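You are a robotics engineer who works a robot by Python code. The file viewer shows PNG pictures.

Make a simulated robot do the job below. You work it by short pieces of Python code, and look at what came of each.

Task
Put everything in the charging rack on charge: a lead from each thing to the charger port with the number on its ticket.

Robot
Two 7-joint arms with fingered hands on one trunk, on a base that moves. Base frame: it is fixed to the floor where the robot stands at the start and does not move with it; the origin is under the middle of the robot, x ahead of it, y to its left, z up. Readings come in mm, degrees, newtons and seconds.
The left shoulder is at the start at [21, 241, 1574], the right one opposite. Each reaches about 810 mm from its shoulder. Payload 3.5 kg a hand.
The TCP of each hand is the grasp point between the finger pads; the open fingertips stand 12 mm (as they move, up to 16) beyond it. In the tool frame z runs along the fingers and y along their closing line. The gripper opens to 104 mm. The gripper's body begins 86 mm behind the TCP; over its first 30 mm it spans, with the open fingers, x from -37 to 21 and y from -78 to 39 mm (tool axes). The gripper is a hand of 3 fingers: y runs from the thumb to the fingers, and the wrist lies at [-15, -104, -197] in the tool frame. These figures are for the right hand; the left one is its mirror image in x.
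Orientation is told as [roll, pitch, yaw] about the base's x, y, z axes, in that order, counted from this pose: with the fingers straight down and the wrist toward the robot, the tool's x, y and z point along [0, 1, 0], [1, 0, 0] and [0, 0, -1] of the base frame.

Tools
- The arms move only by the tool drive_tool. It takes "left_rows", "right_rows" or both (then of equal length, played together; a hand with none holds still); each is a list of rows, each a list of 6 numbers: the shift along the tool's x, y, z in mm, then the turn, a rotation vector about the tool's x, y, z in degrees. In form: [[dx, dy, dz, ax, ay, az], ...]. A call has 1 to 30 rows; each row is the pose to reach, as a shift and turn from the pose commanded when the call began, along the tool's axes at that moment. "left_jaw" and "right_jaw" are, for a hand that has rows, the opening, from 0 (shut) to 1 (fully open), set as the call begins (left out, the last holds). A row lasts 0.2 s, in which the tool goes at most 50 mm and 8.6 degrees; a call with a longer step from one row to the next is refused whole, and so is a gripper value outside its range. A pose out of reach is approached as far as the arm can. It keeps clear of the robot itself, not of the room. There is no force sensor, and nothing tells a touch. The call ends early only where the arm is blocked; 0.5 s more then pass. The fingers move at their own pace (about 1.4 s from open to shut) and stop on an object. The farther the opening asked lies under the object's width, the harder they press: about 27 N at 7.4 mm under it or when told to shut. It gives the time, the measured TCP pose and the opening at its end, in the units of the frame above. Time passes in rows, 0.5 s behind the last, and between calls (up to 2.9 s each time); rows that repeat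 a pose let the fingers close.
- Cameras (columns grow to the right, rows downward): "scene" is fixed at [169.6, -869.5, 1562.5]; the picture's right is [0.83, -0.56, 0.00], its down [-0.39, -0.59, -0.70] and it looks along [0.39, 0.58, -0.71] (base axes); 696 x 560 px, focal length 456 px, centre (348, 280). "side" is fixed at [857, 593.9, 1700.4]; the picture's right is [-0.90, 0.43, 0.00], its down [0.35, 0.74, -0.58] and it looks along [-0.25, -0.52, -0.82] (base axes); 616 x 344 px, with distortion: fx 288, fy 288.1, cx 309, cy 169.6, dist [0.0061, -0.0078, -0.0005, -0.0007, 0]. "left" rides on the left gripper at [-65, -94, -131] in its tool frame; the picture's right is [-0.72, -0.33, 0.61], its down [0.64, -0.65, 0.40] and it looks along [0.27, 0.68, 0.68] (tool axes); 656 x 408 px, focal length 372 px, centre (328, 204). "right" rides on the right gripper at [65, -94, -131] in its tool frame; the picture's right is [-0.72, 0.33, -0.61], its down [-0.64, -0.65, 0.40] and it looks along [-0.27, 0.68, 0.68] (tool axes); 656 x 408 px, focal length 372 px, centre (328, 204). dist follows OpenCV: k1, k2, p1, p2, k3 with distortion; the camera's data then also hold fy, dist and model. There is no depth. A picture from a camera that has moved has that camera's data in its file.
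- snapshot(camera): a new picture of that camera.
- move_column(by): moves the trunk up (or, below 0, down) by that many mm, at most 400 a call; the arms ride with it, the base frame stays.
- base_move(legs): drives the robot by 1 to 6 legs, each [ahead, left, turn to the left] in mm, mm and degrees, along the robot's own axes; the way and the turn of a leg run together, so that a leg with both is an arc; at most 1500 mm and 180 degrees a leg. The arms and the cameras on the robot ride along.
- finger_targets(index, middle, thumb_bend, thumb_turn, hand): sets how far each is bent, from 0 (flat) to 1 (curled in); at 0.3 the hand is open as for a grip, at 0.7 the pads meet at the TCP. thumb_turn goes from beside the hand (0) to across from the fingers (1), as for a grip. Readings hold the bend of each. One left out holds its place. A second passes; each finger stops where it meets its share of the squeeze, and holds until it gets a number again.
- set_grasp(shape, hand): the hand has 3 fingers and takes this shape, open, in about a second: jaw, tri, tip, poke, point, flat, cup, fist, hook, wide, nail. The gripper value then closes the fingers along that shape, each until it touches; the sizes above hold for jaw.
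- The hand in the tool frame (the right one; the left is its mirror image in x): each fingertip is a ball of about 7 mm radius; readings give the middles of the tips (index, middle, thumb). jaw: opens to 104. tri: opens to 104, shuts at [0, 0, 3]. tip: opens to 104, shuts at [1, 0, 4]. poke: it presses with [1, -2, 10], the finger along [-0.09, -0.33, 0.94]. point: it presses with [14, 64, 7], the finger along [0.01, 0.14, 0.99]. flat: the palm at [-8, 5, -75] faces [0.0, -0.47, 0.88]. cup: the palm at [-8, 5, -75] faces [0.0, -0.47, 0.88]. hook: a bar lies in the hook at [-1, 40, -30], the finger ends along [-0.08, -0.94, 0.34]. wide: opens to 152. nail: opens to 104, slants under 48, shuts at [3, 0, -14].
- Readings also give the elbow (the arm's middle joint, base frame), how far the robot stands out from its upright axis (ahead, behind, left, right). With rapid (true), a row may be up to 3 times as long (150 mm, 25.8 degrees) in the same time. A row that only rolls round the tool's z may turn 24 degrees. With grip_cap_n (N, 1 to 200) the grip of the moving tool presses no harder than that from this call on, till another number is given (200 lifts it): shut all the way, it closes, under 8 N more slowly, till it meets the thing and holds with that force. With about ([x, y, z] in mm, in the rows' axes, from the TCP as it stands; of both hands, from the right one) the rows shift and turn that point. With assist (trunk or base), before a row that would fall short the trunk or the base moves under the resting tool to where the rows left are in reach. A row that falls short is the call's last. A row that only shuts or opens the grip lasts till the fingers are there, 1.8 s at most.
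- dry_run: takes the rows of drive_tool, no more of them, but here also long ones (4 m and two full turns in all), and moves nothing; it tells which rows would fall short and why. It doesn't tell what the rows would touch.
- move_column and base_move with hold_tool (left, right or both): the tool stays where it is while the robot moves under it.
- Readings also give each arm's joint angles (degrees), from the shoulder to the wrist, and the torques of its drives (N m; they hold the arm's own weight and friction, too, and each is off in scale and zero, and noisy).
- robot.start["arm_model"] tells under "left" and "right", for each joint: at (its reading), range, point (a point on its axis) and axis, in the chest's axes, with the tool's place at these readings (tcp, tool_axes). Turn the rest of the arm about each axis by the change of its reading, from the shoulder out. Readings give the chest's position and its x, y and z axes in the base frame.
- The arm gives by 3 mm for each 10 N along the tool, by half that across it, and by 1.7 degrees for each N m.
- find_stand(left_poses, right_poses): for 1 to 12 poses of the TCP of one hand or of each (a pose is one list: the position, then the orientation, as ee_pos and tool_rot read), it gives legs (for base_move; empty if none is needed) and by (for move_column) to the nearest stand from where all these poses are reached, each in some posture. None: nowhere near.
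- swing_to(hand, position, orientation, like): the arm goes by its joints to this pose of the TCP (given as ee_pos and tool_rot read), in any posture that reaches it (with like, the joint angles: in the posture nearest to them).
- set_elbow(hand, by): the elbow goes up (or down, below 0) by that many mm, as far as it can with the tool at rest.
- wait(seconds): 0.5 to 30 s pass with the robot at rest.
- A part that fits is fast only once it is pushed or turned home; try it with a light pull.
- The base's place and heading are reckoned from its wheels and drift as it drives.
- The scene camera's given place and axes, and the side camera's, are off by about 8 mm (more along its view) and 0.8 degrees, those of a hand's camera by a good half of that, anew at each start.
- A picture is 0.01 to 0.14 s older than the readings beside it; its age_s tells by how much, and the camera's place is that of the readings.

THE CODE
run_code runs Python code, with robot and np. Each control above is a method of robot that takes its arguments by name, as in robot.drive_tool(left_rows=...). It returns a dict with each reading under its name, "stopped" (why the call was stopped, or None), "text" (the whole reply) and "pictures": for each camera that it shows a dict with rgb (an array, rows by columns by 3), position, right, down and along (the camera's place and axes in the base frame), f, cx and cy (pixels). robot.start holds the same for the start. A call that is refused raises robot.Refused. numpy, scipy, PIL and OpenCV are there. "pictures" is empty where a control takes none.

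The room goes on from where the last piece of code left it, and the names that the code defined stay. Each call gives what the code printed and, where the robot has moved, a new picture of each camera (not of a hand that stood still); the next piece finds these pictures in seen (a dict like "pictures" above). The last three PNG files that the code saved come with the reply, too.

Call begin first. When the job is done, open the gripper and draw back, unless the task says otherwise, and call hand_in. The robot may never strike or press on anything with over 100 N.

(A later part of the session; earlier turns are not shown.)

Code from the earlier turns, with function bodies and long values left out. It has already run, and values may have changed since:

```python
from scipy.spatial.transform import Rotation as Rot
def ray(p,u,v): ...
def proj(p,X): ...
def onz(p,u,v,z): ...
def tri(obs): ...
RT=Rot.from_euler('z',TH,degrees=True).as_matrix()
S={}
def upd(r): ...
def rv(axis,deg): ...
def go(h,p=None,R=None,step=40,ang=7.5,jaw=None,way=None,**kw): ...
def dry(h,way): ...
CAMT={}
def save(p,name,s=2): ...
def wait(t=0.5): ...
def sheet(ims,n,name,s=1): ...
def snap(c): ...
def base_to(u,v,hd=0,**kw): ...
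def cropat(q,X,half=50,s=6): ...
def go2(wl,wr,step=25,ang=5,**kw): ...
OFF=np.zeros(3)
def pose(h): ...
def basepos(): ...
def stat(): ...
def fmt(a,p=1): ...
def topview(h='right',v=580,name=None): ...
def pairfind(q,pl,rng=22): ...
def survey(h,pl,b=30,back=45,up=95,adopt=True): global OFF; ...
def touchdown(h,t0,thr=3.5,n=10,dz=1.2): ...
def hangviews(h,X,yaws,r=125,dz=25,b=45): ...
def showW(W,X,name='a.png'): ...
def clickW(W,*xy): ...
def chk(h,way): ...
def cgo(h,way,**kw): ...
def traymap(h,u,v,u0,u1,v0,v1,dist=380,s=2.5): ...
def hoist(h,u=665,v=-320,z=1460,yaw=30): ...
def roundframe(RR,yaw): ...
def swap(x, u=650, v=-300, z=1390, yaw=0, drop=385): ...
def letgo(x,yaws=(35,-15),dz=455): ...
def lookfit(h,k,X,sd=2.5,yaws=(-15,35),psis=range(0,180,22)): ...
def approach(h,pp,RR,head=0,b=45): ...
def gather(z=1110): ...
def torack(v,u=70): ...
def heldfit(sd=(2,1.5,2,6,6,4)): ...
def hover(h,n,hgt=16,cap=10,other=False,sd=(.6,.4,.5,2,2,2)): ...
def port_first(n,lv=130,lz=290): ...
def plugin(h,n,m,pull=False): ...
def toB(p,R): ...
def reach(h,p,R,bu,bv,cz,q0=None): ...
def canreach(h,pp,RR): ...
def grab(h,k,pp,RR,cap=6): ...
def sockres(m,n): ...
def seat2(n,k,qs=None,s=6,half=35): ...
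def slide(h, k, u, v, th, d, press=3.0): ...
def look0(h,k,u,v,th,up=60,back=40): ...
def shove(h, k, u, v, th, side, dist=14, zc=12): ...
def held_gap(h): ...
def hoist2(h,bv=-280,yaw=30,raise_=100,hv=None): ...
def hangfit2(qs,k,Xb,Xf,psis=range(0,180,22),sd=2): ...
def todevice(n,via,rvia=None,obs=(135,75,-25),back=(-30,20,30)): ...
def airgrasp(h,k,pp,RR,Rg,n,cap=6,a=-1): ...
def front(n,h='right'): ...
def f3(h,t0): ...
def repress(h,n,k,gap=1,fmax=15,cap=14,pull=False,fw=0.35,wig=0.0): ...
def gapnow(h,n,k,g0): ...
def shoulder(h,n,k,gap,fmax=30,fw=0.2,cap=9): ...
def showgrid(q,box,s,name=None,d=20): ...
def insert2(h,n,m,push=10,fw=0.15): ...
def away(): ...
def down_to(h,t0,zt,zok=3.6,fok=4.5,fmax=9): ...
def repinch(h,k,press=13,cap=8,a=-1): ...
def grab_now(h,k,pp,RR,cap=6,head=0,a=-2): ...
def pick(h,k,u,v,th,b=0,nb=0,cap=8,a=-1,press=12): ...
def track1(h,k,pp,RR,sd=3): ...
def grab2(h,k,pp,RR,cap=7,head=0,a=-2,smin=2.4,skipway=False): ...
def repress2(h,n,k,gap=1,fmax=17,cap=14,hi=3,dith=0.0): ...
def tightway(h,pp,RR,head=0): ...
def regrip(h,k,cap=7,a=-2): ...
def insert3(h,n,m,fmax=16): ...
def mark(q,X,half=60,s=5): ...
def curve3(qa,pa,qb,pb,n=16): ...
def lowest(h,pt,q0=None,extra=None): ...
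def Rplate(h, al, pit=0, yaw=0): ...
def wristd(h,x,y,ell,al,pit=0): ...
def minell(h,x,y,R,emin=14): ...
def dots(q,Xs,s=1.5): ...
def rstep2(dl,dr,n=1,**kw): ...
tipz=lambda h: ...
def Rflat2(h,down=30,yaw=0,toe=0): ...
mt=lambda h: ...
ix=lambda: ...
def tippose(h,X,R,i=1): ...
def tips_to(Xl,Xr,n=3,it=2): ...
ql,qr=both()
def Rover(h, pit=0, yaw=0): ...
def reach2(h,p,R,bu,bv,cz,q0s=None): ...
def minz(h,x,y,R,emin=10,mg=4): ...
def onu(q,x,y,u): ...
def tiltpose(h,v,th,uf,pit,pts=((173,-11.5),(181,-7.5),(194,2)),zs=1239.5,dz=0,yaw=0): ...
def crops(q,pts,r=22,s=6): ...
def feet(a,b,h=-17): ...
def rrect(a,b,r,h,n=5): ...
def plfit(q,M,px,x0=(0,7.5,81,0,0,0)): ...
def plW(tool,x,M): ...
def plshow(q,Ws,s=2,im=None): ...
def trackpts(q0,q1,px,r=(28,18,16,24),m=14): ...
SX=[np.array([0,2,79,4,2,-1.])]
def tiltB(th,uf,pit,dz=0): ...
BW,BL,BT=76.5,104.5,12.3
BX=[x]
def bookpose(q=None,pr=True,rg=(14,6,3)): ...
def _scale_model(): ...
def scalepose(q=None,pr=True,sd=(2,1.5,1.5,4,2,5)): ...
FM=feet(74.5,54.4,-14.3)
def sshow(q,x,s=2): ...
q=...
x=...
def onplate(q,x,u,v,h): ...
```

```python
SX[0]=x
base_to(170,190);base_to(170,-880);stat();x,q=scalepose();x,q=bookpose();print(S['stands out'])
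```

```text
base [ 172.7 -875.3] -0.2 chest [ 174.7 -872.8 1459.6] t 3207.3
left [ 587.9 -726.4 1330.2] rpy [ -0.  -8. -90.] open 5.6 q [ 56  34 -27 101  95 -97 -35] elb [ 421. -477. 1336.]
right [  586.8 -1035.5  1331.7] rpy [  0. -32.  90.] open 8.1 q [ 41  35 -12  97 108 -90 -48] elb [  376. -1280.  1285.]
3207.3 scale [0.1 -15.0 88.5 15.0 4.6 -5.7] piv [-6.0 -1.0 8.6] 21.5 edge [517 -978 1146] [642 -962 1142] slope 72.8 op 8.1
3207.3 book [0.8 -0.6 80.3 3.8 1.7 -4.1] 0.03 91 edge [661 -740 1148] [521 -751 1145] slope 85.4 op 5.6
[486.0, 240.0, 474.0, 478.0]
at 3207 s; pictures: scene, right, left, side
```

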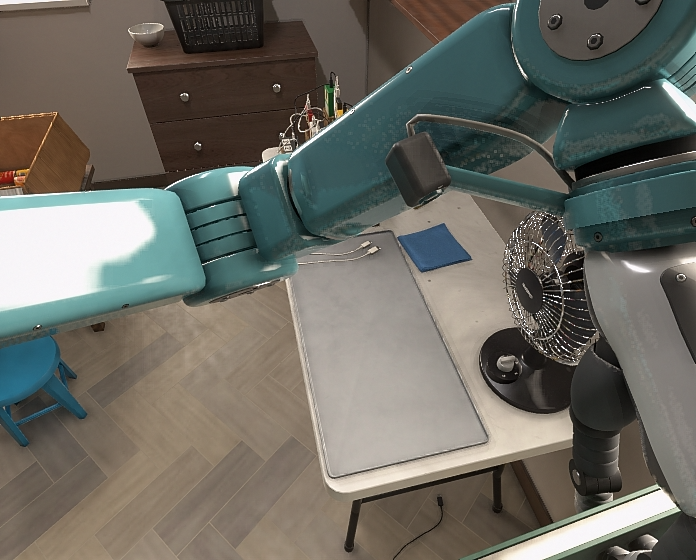

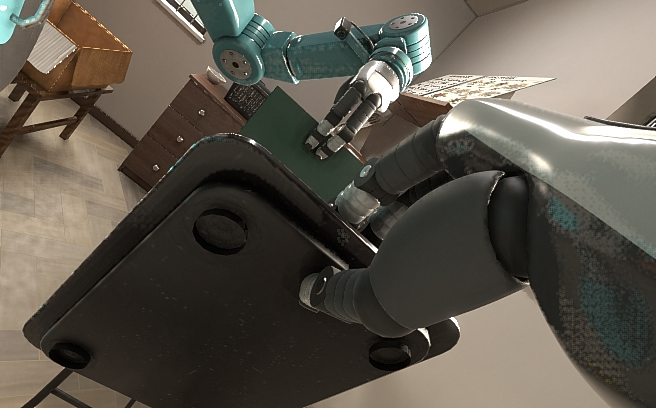

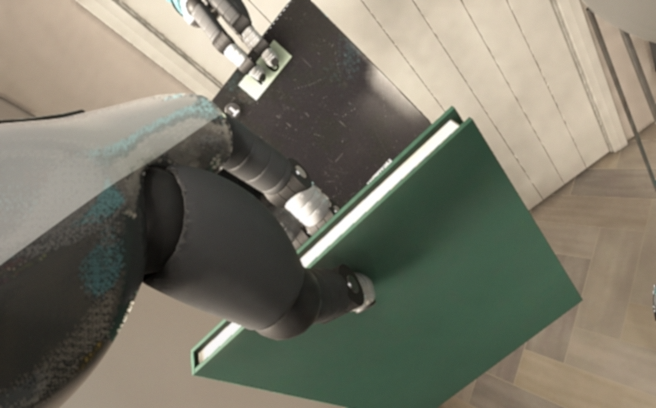

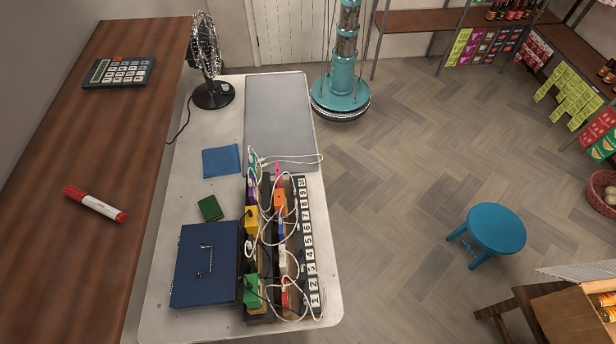

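```python
wl=[([575,-745,1000],Rover('left',80,-90))];wr=[([575,-1030,1000],Rover('right',60,90))]
chk('left',wl);chk('right',wr);go2(wl,wr,step=20);stat();print(S['stands out'])
upd(robot.move_column(by=-250));stat();print(S['stands out']);x,q=scalepose();x,q=bookpose()
```

```text
base [ 172.7 -875.4] -0.2 chest [ 174.7 -872.6 1459.6] t 3211.2
left [ 577.  -745.1  999.3] rpy [  0. -10. -90.] open 5.1 q [ 25  27 -35  78  81 -69 -76] elb [ 335. -511. 1219.]
right [  575.7 -1032.2   999.7] rpy [ -0. -30.  90.] open 6.6 q [  23   22  -18   58   96  -83 -102] elb [  328. -1220.  1209.]
[465.0, 240.0, 439.0, 412.0]
base [ 172.6 -875.4] -0.2 chest [ 212.7 -872.9 1211.5] t 3214.7
left [ 576.1 -745.7  750.4] rpy [  0. -10. -90.] open 4.6 q [ 24  30 -32  89  78 -69 -72] elb [ 337. -498.  959.]
right [  575.3 -1031.7   750. ] rpy [  0. -30.  90.] open 6.5 q [ 19  21  -9  71  90 -86 -97] elb [  319. -1217.   937.]
[465.0, 240.0, 453.0, 405.0]
3214.7 scale [-2.0 -13.5 88.1 11.6 3.1 9.5] piv [-6.4 -4.9 7.3] 17.4 edge [506 -957 571] [630 -972 556] slope 70.9 op 6.5
3214.7 book [2.4 -1.1 80.8 4.4 2.0 -4.8] 0.01 88 edge [652 -762 569] [513 -775 565] slope 84.1 op 4.6
at 3215 s; pictures: scene, right, left, side
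```

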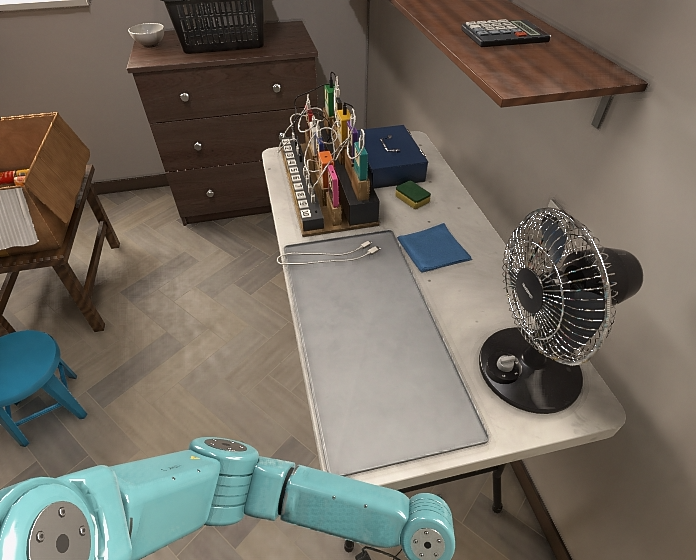

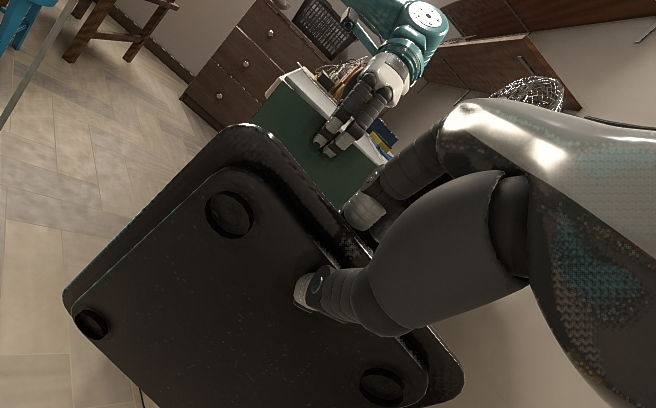

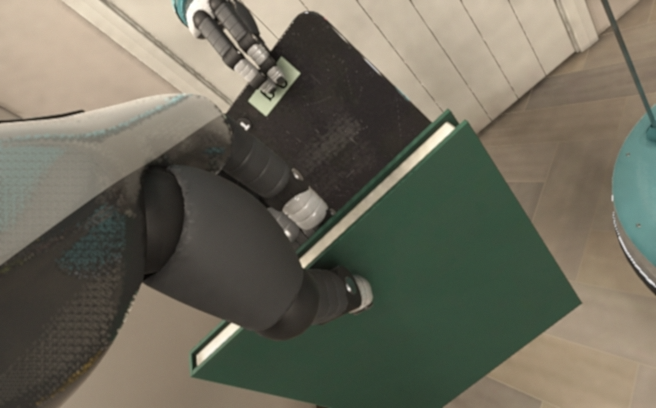

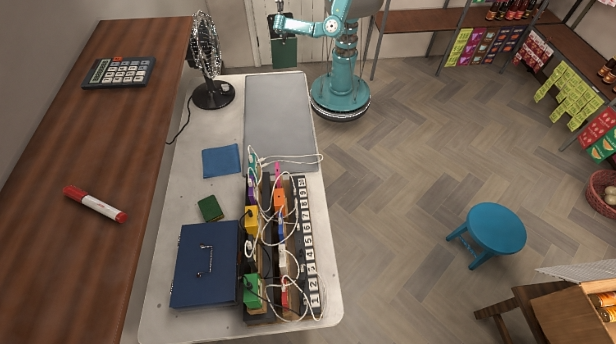

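```python
wl=[([560,-755,680],Rover('left',80,-90))];wr=[([560,-1030,680],Rover('right',60,90))]
chk('left',wl);chk('right',wr);go2(wl,wr,step=15)
upd(robot.move_column(by=-150));stat();print(S['trunk travel left (down, up)'])
el=RT.T@np.array(S['left_elbow'])+OFF
if el[0]<400 or el[1]<-560:
    upd(robot.move_column(by=-min(160,abs(S['trunk travel left (down, up)'][0]))));stat();print(S['trunk travel left (down, up)'])
x,q=scalepose();x,q=bookpose()
```

```text
base [ 172.6 -875.4] -0.2 chest [ 266.8 -874.4 1061.8] t 3218.7
left [ 559.3 -754.3  530.6] rpy [  0. -10. -90.] open 4.6 q [ 21  29 -33  89  75 -61 -78] elb [ 334. -499.  786.]
right [  560.9 -1030.    529.1] rpy [ -0. -30.  90.] open 7.2 q [  17   17   -5   69   86  -84 -109] elb [  322. -1201.   771.]
[-154.0, 600.0]
base [ 172.6 -875.4] -0.2 chest [ 340.1 -873.3  906.7] t 3221.2
left [ 559.1 -756.4  376.2] rpy [ -0. -10. -90.] open 4.6 q [ 23  37 -36 102  73 -53 -74] elb [ 358. -466.  644.]
right [  561.5 -1029.    375.5] rpy [ -1. -30.  90.] open 7.2 q [  15   21   -5   84   89  -80 -108] elb [  322. -1218.   618.]
[0.0, 754.0]
3221.2 scale [0.0 -15.0 87.5 13.7 5.7 0.3] piv [-8.0 -3.2 7.4] 20.0 edge [490 -969 193] [616 -966 182] slope 73.0 op 7.2
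3221.2 book [2.6 -1.0 80.9 4.3 2.0 -3.9] 0.03 89 edge [634 -776 194] [495 -785 191] slope 83.8 op 4.6
at 3221 s; pictures: scene, right, left, side
```

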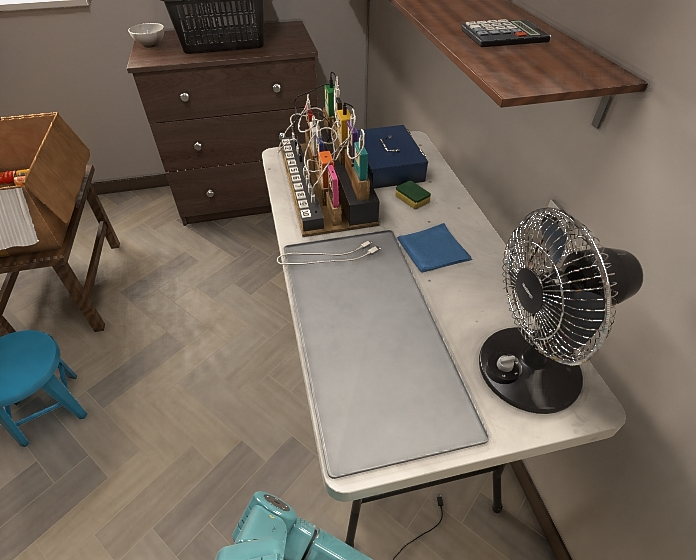

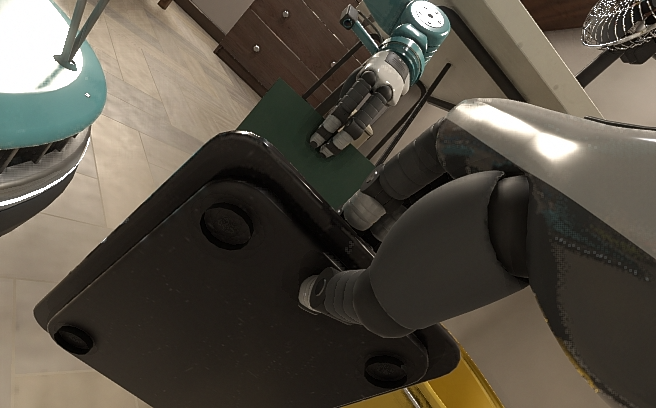

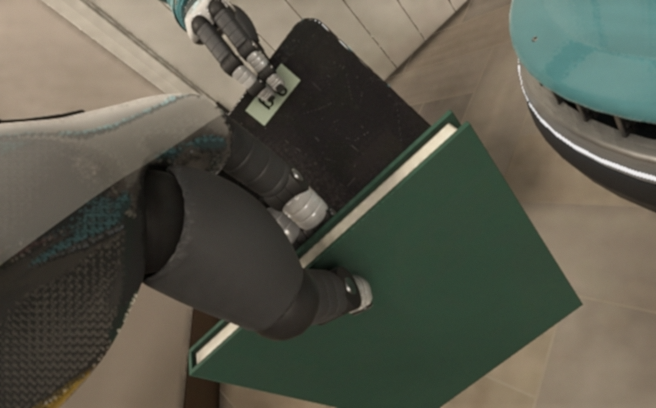

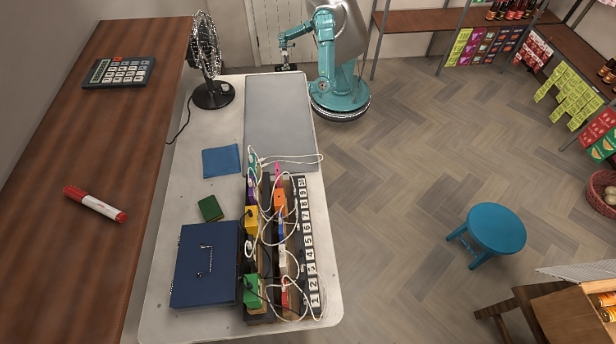

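```python
wl=[([580,-730,320],Rover('left',84,-50)),([600,-700,270],Rover('left',84,0))];wr=[([560,-1000,350],Rover('right',60,50)),([560,-960,330],Rover('right',60,10))]
chk('left',wl);chk('right',wr);go2(wl,wr,step=15,ang=5);wait(.5);stat();print(S['stands out'])
x,qr=scalepose();x,ql=bookpose()
FL=np.array([[862,-305,4],[660,-450,2],[790,-583,6],[545,-372,0]])
sheet([dots(qr,FL,1),dots(ql,FL,1)],2,'a.png')
```

```text
Traceback (most recent call last):
  File "code371", line 2, in <module>
    chk('left',wl);chk('right',wr);go2(wl,wr,step=15,ang=5);wait(.5);stat();print(S['stands out'])
                   ~~~^^^^^^^^^^^^
  File "code87", line 4, in chk
    if 'every row is in reach' not in t: raise Exception(t.split('\n')[0])
                                         ^^^^^^^^^^^^^^^^^^^^^^^^^^^^^^^^^
Exception: right hand would fall short: row 2 (row 2: the arm would meet the robot's body; short by 13.0 mm and 11.0 degrees; another posture of the arm reaches the last pose; with assist the robot looks for a place from which the rows are in reach)
at 3221 s; pictures: scene, side
```

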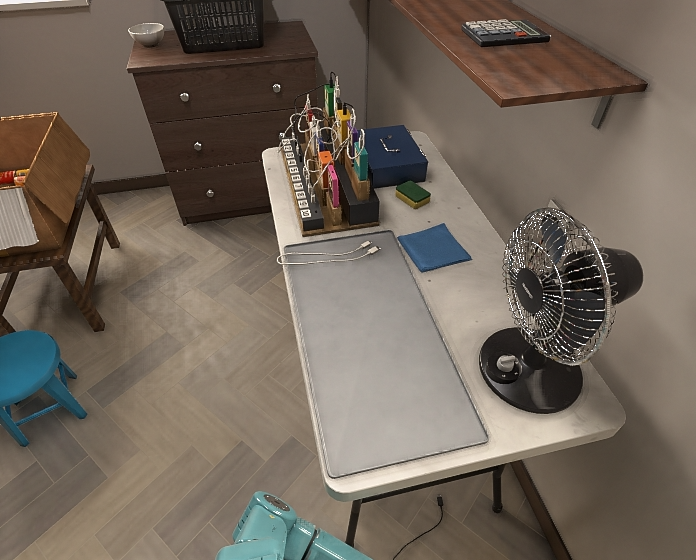

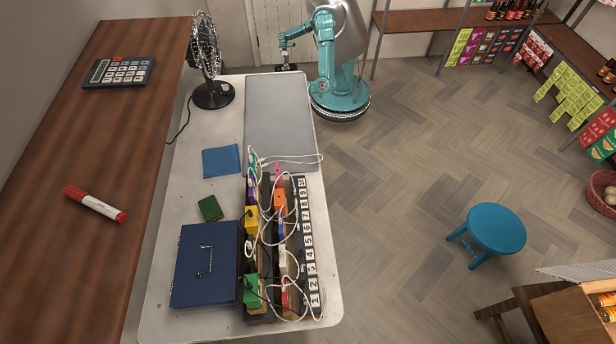

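```python
def camat(h,p,R):
    c,Rc=CAMT[h];return dict(position=p+R@c,right=R@Rc[:,0],down=R@Rc[:,1],along=R@Rc[:,2],f=372.5,cx=328,cy=204)
b=basepos()[0]
for yaw in(-20,0,20):
    for pit in(62,72):
        p=np.array([b[0]+440,b[1]-190,330]);R=Rover('right',pit,yaw);c=camat('right',p,R)
        print(yaw,pit,proj(c,[[b[0]+470,b[1]+250,0],[b[0]+330,b[1]+100,0],[b[0]+330,b[1],0]]).round().tolist(),dry('right',[(p*0.5+pose('right')[0]*.5,Rover('right',62,45)),(p,R)])[:70])
```

```text
-20 62 [[-5473.0, 466.0], [-12950.0, 6068.0], [-1491.0, 1428.0]] right hand would fall short: row 2 (row 2: the arm would meet the robo
-20 72 [[-1850.0, 252.0], [-1752.0, 1060.0], [-672.0, 824.0]] every row is in reach
right fingertips at the last pose, as now bent (
0 62 [[-867.0, 105.0], [-1675.0, 684.0], [-932.0, 785.0]] right hand would fall short: row 2 (row 2: the arm would meet the robo
0 72 [[-586.0, 78.0], [-866.0, 448.0], [-513.0, 552.0]] every row is in reach
right fingertips at the last pose, as now bent (
20 62 [[-282.0, 111.0], [-644.0, 314.0], [-530.0, 481.0]] every row is in reach
right fingertips at the last pose, as now bent (
20 72 [[-188.0, 74.0], [-416.0, 247.0], [-323.0, 378.0]] every row is in reach
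right fingertips at the last pose, as now bent (
at 3221 s; pictures: scene, side
```

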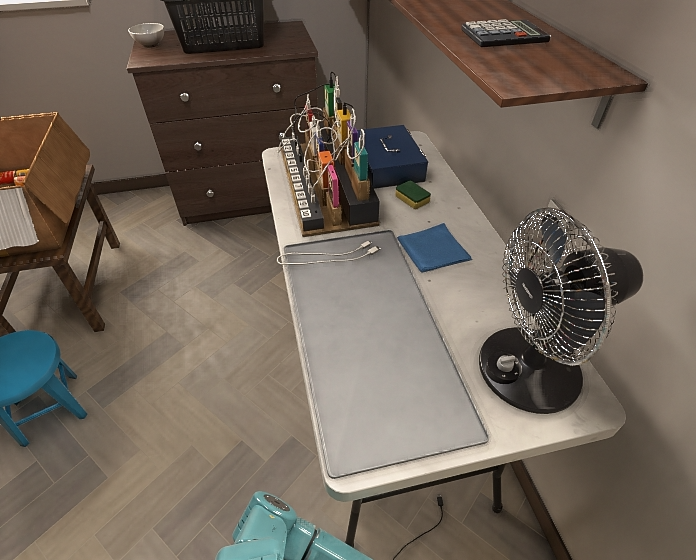

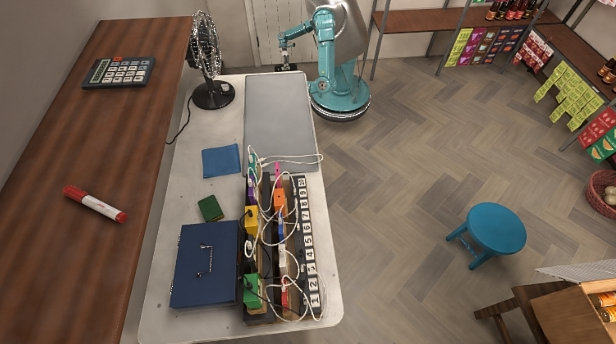

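```python
wl=[([580,-730,320],Rover('left',84,-50)),([600,-700,270],Rover('left',84,0))];wr=[([560,-1030,350],Rover('right',62,65)),([560,-1030,330],Rover('right',64,35))]
chk('left',wl);chk('right',wr);go2(wl,wr,step=15,ang=5);wait(.5);stat();print(S['stands out'])
x,qr=scalepose();x,ql=bookpose()
FL=np.array([[862,-305,4],[660,-450,2],[790,-583,6],[545,-372,0]])
dots(qr,FL,2).save('a.png')
```

```text
STOPPED: stopped in row 1 (left hand): the arm was blocked; the commanded pose is now the measured one
go2 err left 127.5835669559535
go2 err right 45.03754308408917
base [ 172.7 -875.4] -0.2 chest [ 340.3 -873.4  906.2] t 3223.1
left [ 558.  -758.5  375.7] rpy [ -0. -10. -90.] open 4.6 q [ 42  48 -66 103  82 -34 -67] elb [ 422. -424.  684.]
right [  561.5 -1029.4   374.9] rpy [ -0. -30.  90.] open 6.5 q [  15   21   -5   84   89  -80 -108] elb [  322. -1218.   618.]
[456.0, 240.0, 522.0, 405.0]
3223.1 scale [2.8 -14.7 87.8 13.3 7.2 2.8] piv [-7.4 -3.6 7.9] 20.4 edge [484 -966 196] [609 -967 180] slope 71.8 op 6.5
3223.1 book [2.6 -1.1 81.0 4.5 2.0 -3.6] 0.02 90 edge [633 -777 193] [493 -786 190] slope 84.2 op 4.6
at 3223 s; pictures: scene, side, a.png
```

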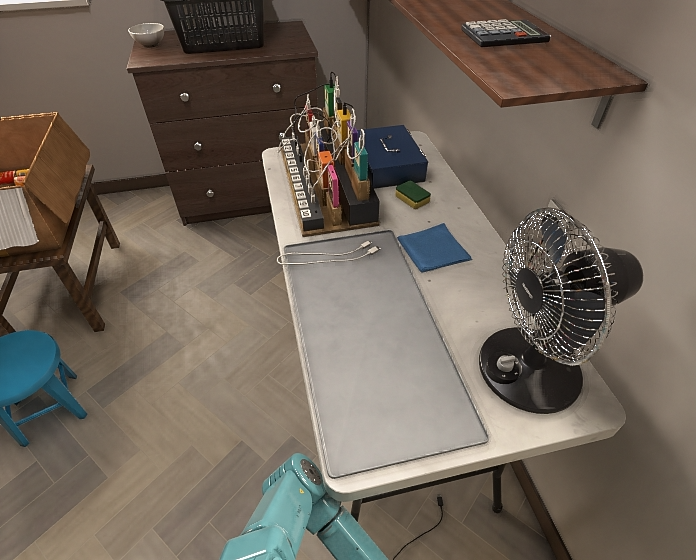

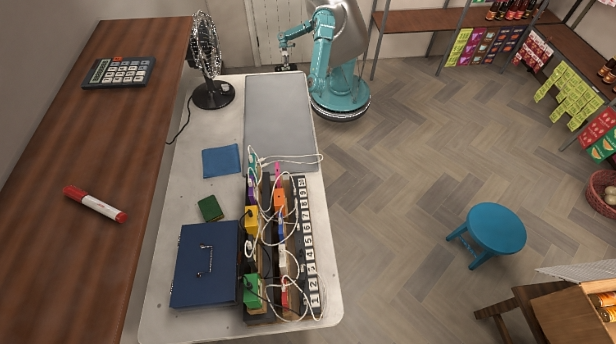

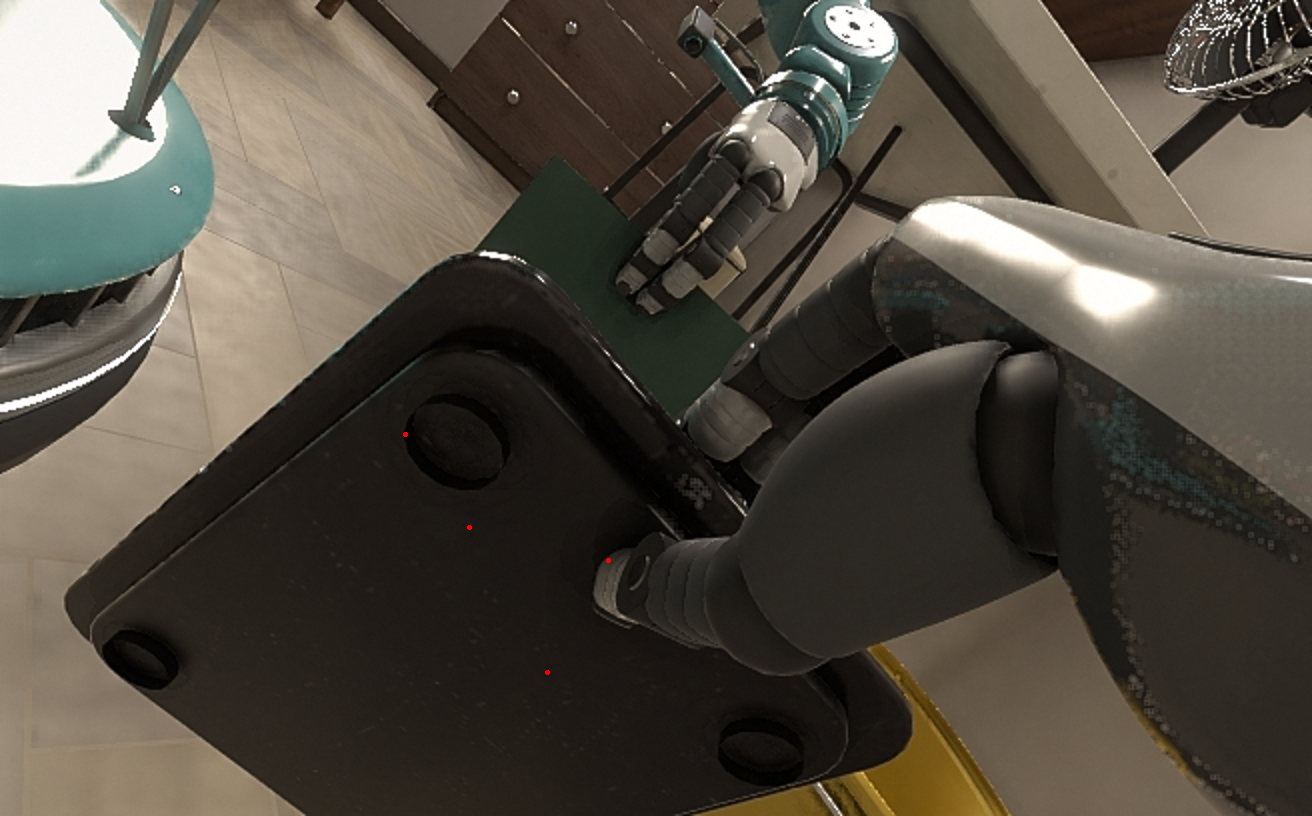

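```python
base_to(40,-880);stat()
wl=[([450,-730,320],Rover('left',84,-50)),([470,-700,270],Rover('left',84,0))];wr=[([430,-1030,350],Rover('right',62,65)),([430,-1030,330],Rover('right',64,35))]
print(S['stands out']);print(dry('left',wl));print(dry('right',wr))
save(snap('side'),'a.png',2)
```

```text
base [  37.3 -876.5] 0.0 chest [ 206.3 -878.4  907.2] t 3225.1
left [ 423.9 -760.8  375.3] rpy [ -0. -10. -90.] open 4.6 q [ 42  48 -66 103  82 -34 -67] elb [ 290. -432.  686.]
right [  426.8 -1032.8   375.7] rpy [ -0. -30.  90.] open 6.4 q [  15   21   -5   84   89  -80 -108] elb [  190. -1224.   618.]
[456.0, 240.0, 522.0, 405.0]
every row is in reach
left fingertips at the last pose, as now bent (base frame): [[102.0, -831.0, 267.0], [108.0, -817.0, 266.0], [85.0, -816.0, 265.0]]
every row is in reach
right fingertips at the last pose, as now bent (base frame): [[-74.0, -1093.0, 331.0], [-70.0, -1112.0, 332.0], [-93.0, -1105.0, 322.0]]
at 3225 s; pictures: scene, right, left, side, a.png
```

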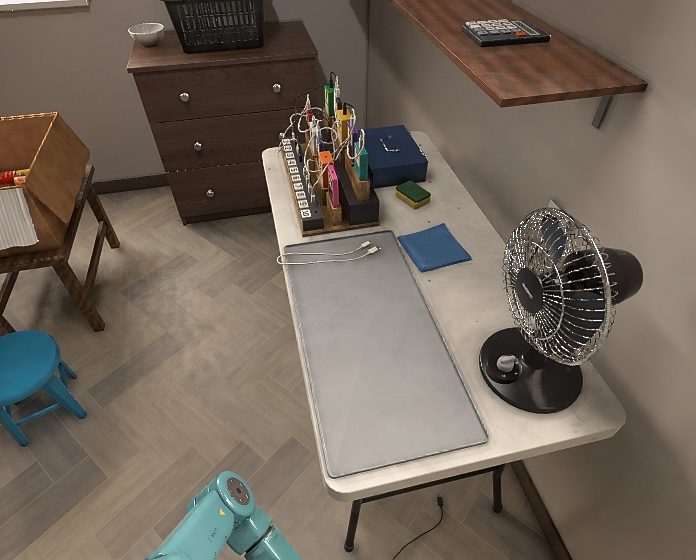

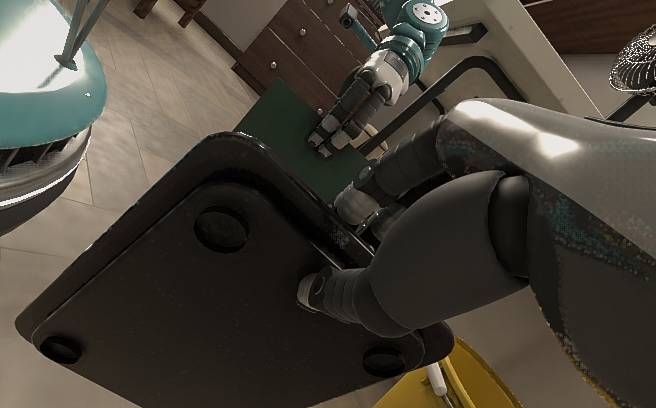

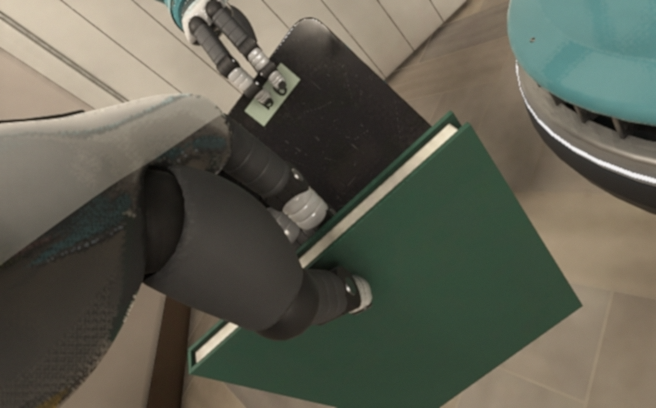

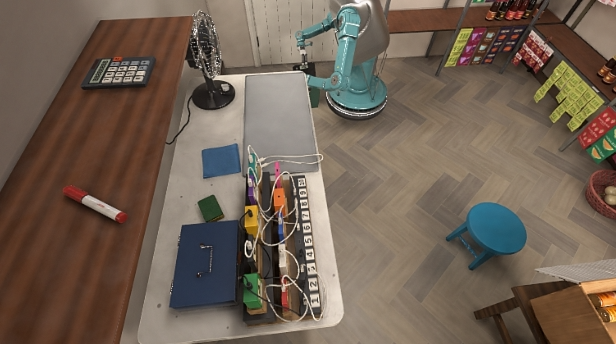

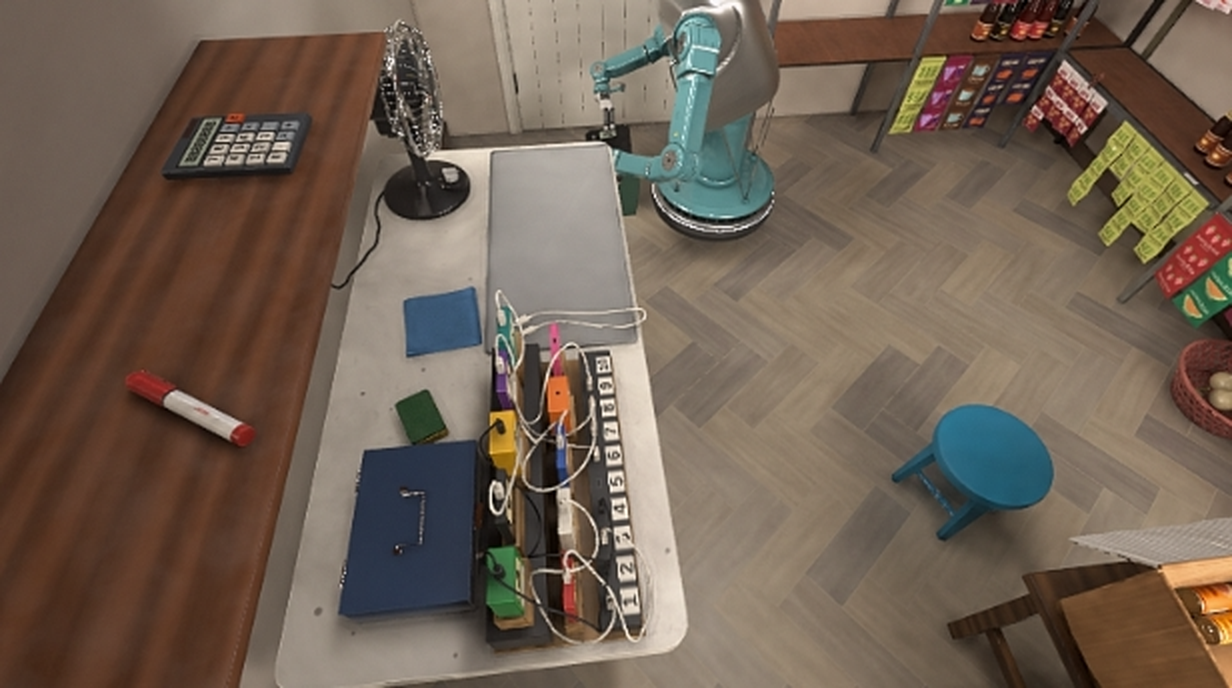

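```python
def elb(h): return RT.T@np.array(S[h+'_elbow'])+OFF
go('left',[430,-740,250],step=15);print(elb('left'),S['left_joint angles'])
go('left',[450,-720,235],Rover('left',84,-50),step=15,ang=5);print(elb('left'),S['left_joint angles'])
go('left',[500,-660,235],Rover('left',86,0),step=15,ang=5);print(elb('left'),S['left_joint angles'],S['stands out'])
go('right',way=[([430,-1010,320],Rover('right',62,70)),([440,-1000,300],Rover('right',64,35))],step=15,ang=5);wait(.5);stat()
x,qr=scalepose();x,ql=bookpose();dots(qr,FL,2).save('a.png') if 'FL' in globals() else None
```

```text
[ 284.2 -504.3  631.7] [37.6, 30.8, -57.9, 64.4, 103.7, -39.3, -108.4]
[ 282.3 -481.7  646.6] [39.9, 36.5, -78.4, 71.6, 103.6, 5.8, -69.1]
[ 281.2 -494.5  636.1] [39.6, 33.7, -77.3, 73.9, 145.0, 40.8, -73.8] [514.0, 240.0, 456.0, 405.0]
base [  37.1 -876.5] 0.0 chest [ 206.  -878.3  907.6] t 3236.7
left [ 502.  -660.4  235.4] rpy [ 0. -4. -0.] open 5.3 q [ 40  34 -77  74 145  41 -74] elb [ 281. -495.  636.]
right [  440.8 -1000.6   299.4] rpy [ -0. -26.  35.] open 6.7 q [  -2    6   -8   83  109  -25 -122] elb [  101. -1145.   623.]
3236.7 scale [2.8 -14.5 88.8 12.5 6.2 -1.1] piv [-5.9 -4.2 8.6] 20.5 edge [436 -911 113] [514 -1009 101] slope 75.4 op 6.7
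3236.7 book [3.1 0.9 81.6 3.1 2.3 -3.4] 0.01 94 edge [506 -582 53] [514 -722 47] slope 87.3 op 5.3
at 3237 s; pictures: scene, right, left, side, a.png
```

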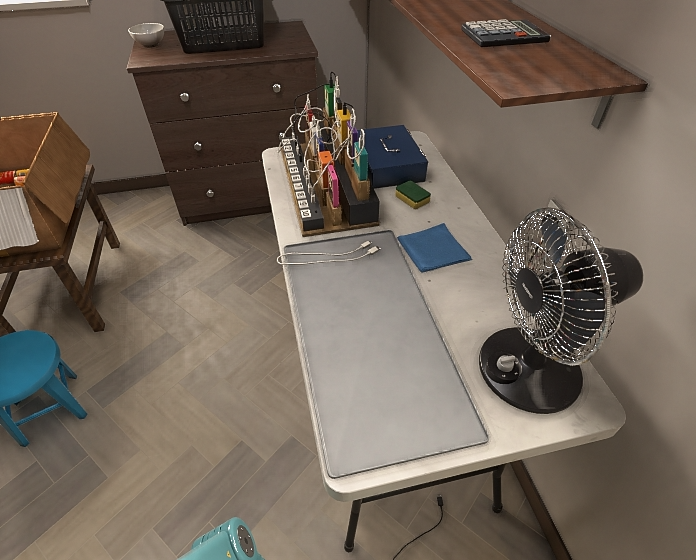

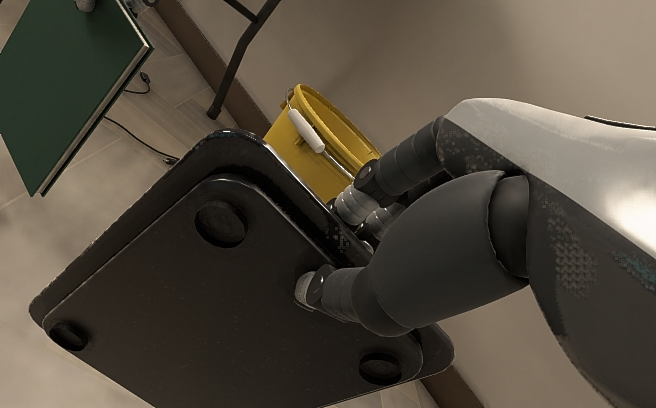

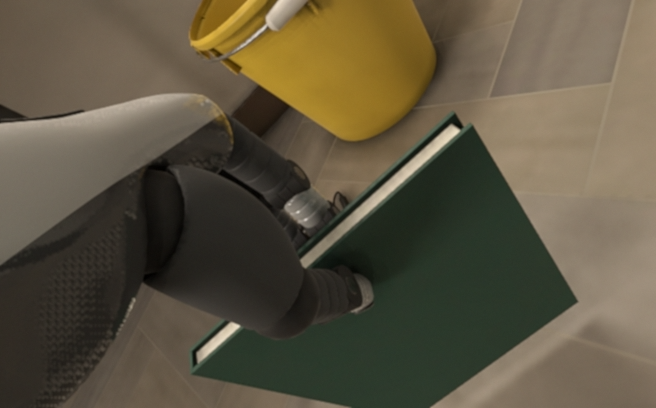

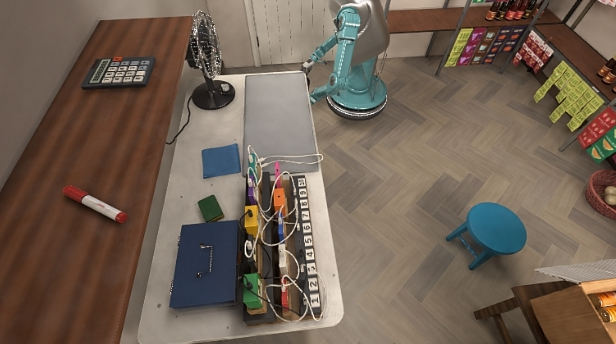

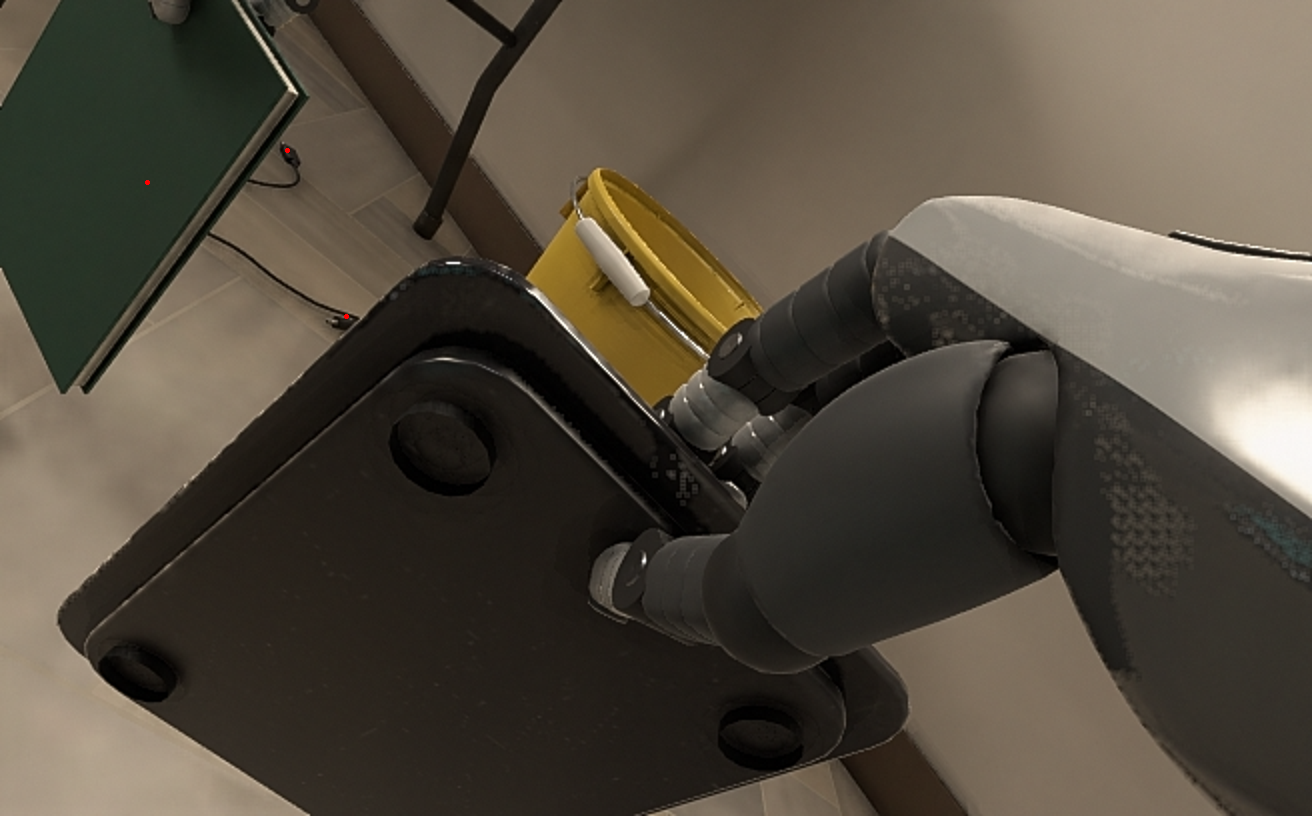

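```python
base_to(200,-930);base_to(200,-930,-30);stat()
def rb(x,y,z):
    b,h0=basepos();return np.r_[b,0]+rv([0,0,1],h0)@np.array([x,y,z],float)
def rR(R): return rv([0,0,1],basepos()[1])@R
def tob(X):
    b,h0=basepos();return rv([0,0,1],-h0)@(np.array(X,float)-np.r_[b,0])
for yw in(30,20):
    wl=[(rb(400,380,220),rR(Rover('left',86,10))),(rb(210,531,215),rR(Rover('left',86,yw))),(rb(210,531,188),rR(Rover('left',86,yw)))]
    print(dry('left',wl).split('\n')[0])
```

```text
base [ 200.2 -933.2] -30.0 chest [  350.5 -1016.9   907.4] t 3240.7
left [ 714.6 -976.1  234.8] rpy [  0.  -4. -30.] open 4.4 q [ 40  34 -77  74 145  41 -74] elb [ 608. -722.  637.]
right [  491.3 -1240.1   298.3] rpy [ -0. -26.   5.] open 7.6 q [  -1    6   -8   83  109  -25 -121] elb [  123. -1195.   622.]
every row is in reach
left hand would fall short: row 3 (row 3: the arm is stretched; short by 9.0 mm and 0.0 degrees; no clear posture reaches the last pose from here; it does with the base 0.0 mm ahead and 200.0 to the left; with assist the robot looks for a place from which the rows are in reach)
at 3241 s; pictures: scene, right, left, side
```

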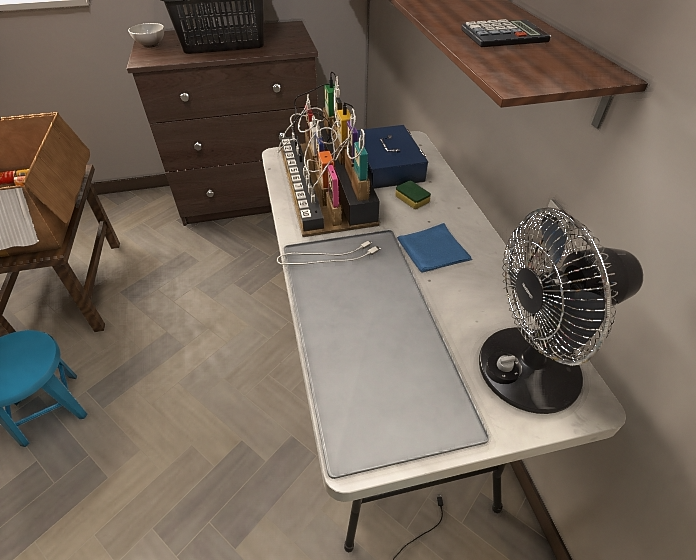

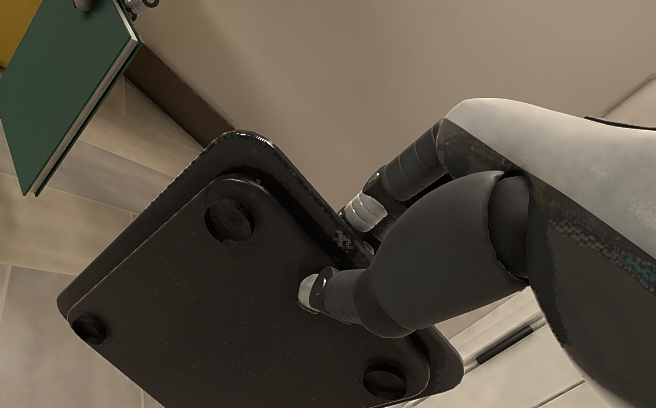

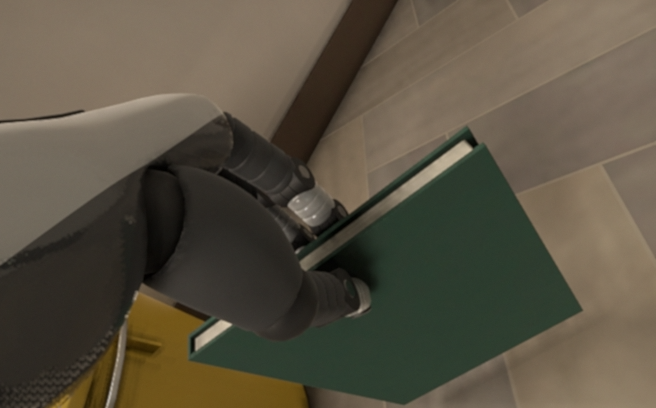

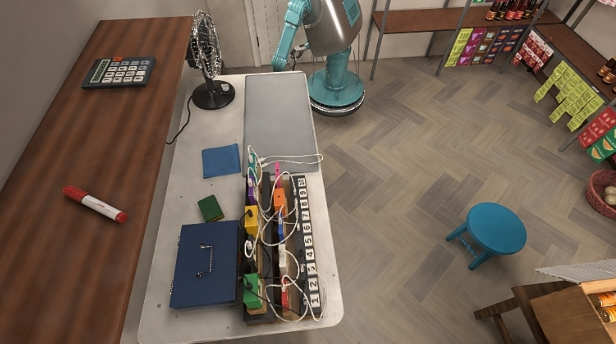

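```python
def platepose(h,E,Rp,x=None,twist=True):
    # hand pose that puts the middle of the plate's lower edge (top face) at E with plate frame Rp
    x=np.array((BX if h=='left' else SX)[0] if x is None else x,float)
    if not twist: x[5]=0
    Rl=Rot.from_rotvec(np.radians(x[3:])).as_matrix();R=Rp@Rl.T
    return np.array(E,float)-R@(x[:3]+Rl@[0,0,BL if h=='left' else 109.5]),R
x,q=bookpose()
wl=[(rb(350,380,220),rR(Rover('left',86,10))),platepose('left',rb(222,535,28),rR(Rover('left',89,30)),twist=False)]
chk('left',wl);go('left',way=wl[:1],step=15,ang=5);print(elb('left'));go('left',way=wl[1:],step=15,ang=5);print(elb('left'),S['left_joint angles'])
wr=[(rb(400,-110,300),rR(Rover('right',64,68)))];chk('right',wr);go('right',way=wr,step=15,ang=5);wait(.5);stat()
x,qr=scalepose();x,ql=bookpose();sheet([dots(qr,FL,1),dots(ql,FL,1)],2,'a.png')
```

```text
3240.7 book [3.3 1.7 81.8 2.1 2.0 3.4] 0.02 109 edge [766 -916 52] [689 -1033 46] slope 87.0 op 4.4
[ 576.4 -632.8  675. ]
[ 535.9 -614.9  679.5] [11.1, 47.3, -72.4, 45.0, 100.6, 43.0, 10.6]
base [ 200.2 -933.2] -30.0 chest [  350.3 -1016.7   907.8] t 3250.9
left [ 650.2 -580.   215.8] rpy [-2. -3.  0.] open 4.5 q [ 11  47 -72  45 101  43  10] elb [ 537. -611.  681.]
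right [  493.6 -1227.5   299. ] rpy [  0. -26.  38.] open 6.7 q [  14   20  -20   75  101  -45 -114] elb [  159. -1292.   616.]
3250.9 scale [2.0 -13.8 89.8 12.4 6.6 -1.0] piv [-7.3 -3.6 9.7] 20.3 edge [484 -1136 113] [567 -1230 100] slope 74.9 op 6.7
3250.9 book [-0.1 0.5 82.6 3.5 0.5 -1.3] 0.03 100 edge [653 -515 27] [656 -655 30] slope 88.7 op 4.5
at 3251 s; pictures: scene, right, left, side, a.png
```

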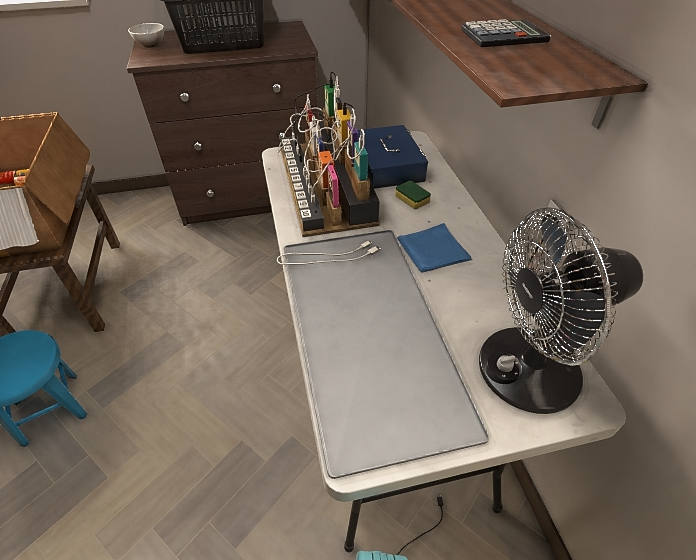

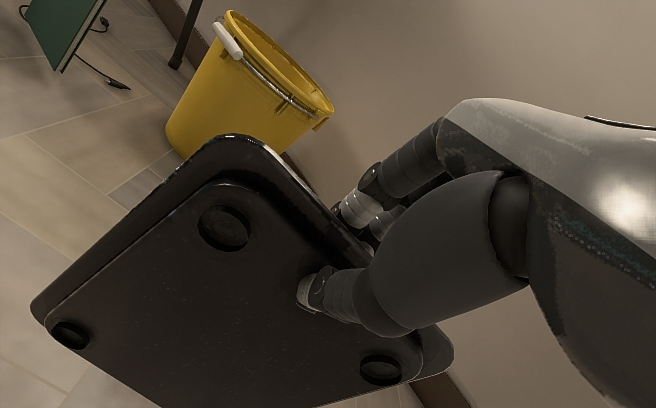

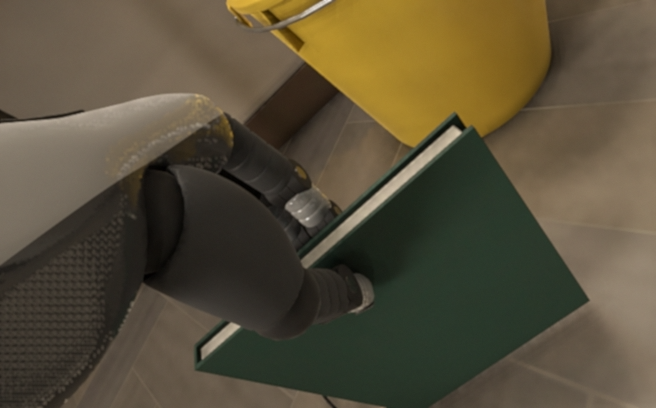

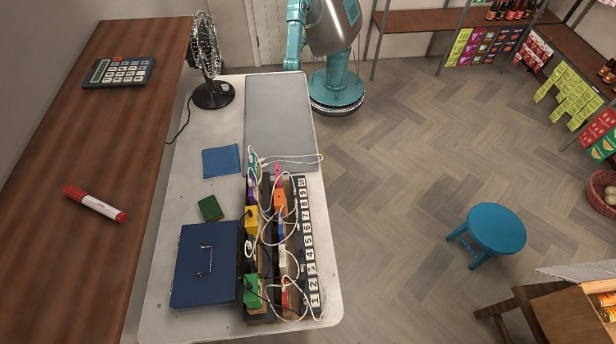

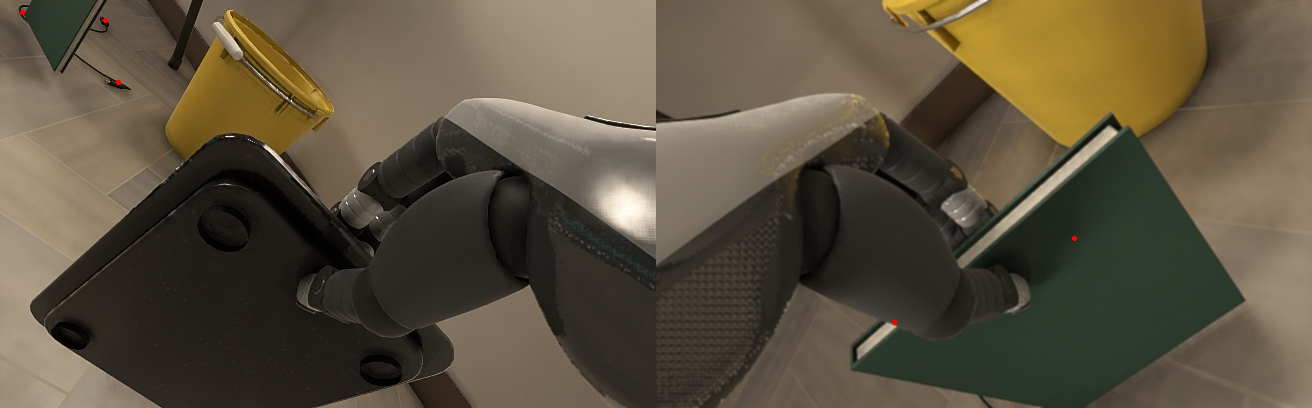

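```python
print([fmt(onz(qr,*p,4)) for p in [(108,83),(118,85),(131,89),(77,57),(95,70)]])
print('bucket foot',[fmt(onz(ql,*p,0)) for p in [(405,143),(490,135),(530,100),(550,60)]],[fmt(onz(qr,*p,0)) for p in [(165,130),(172,148),(185,158)]])
print('lug',tri([(qr,215,21),(ql,232,20)]))
showgrid(qr,(0,0,260,170),5,'a.png',10)
```

```text
['[766.6 -596.9 4.0]', '[789.1 -590.6 4.0]', '[818.2 -587.5 4.0]', '[726.0 -542.6 4.0]', '[752.0 -565.8 4.0]']
bucket foot ['[925.9 -637.1 0.0]', '[845.1 -711.7 0.0]', '[848.4 -765.1 0.0]', '[875.6 -811.4 0.0]'] ['[853.3 -694.7 0.0]', '[843.6 -750.2 0.0]', '[863.8 -773.0 -0.0]']
lug (array([ 877. , -597.6,  241.9]), [21.4, 21.4])
at 3251 s; pictures: a.png
```

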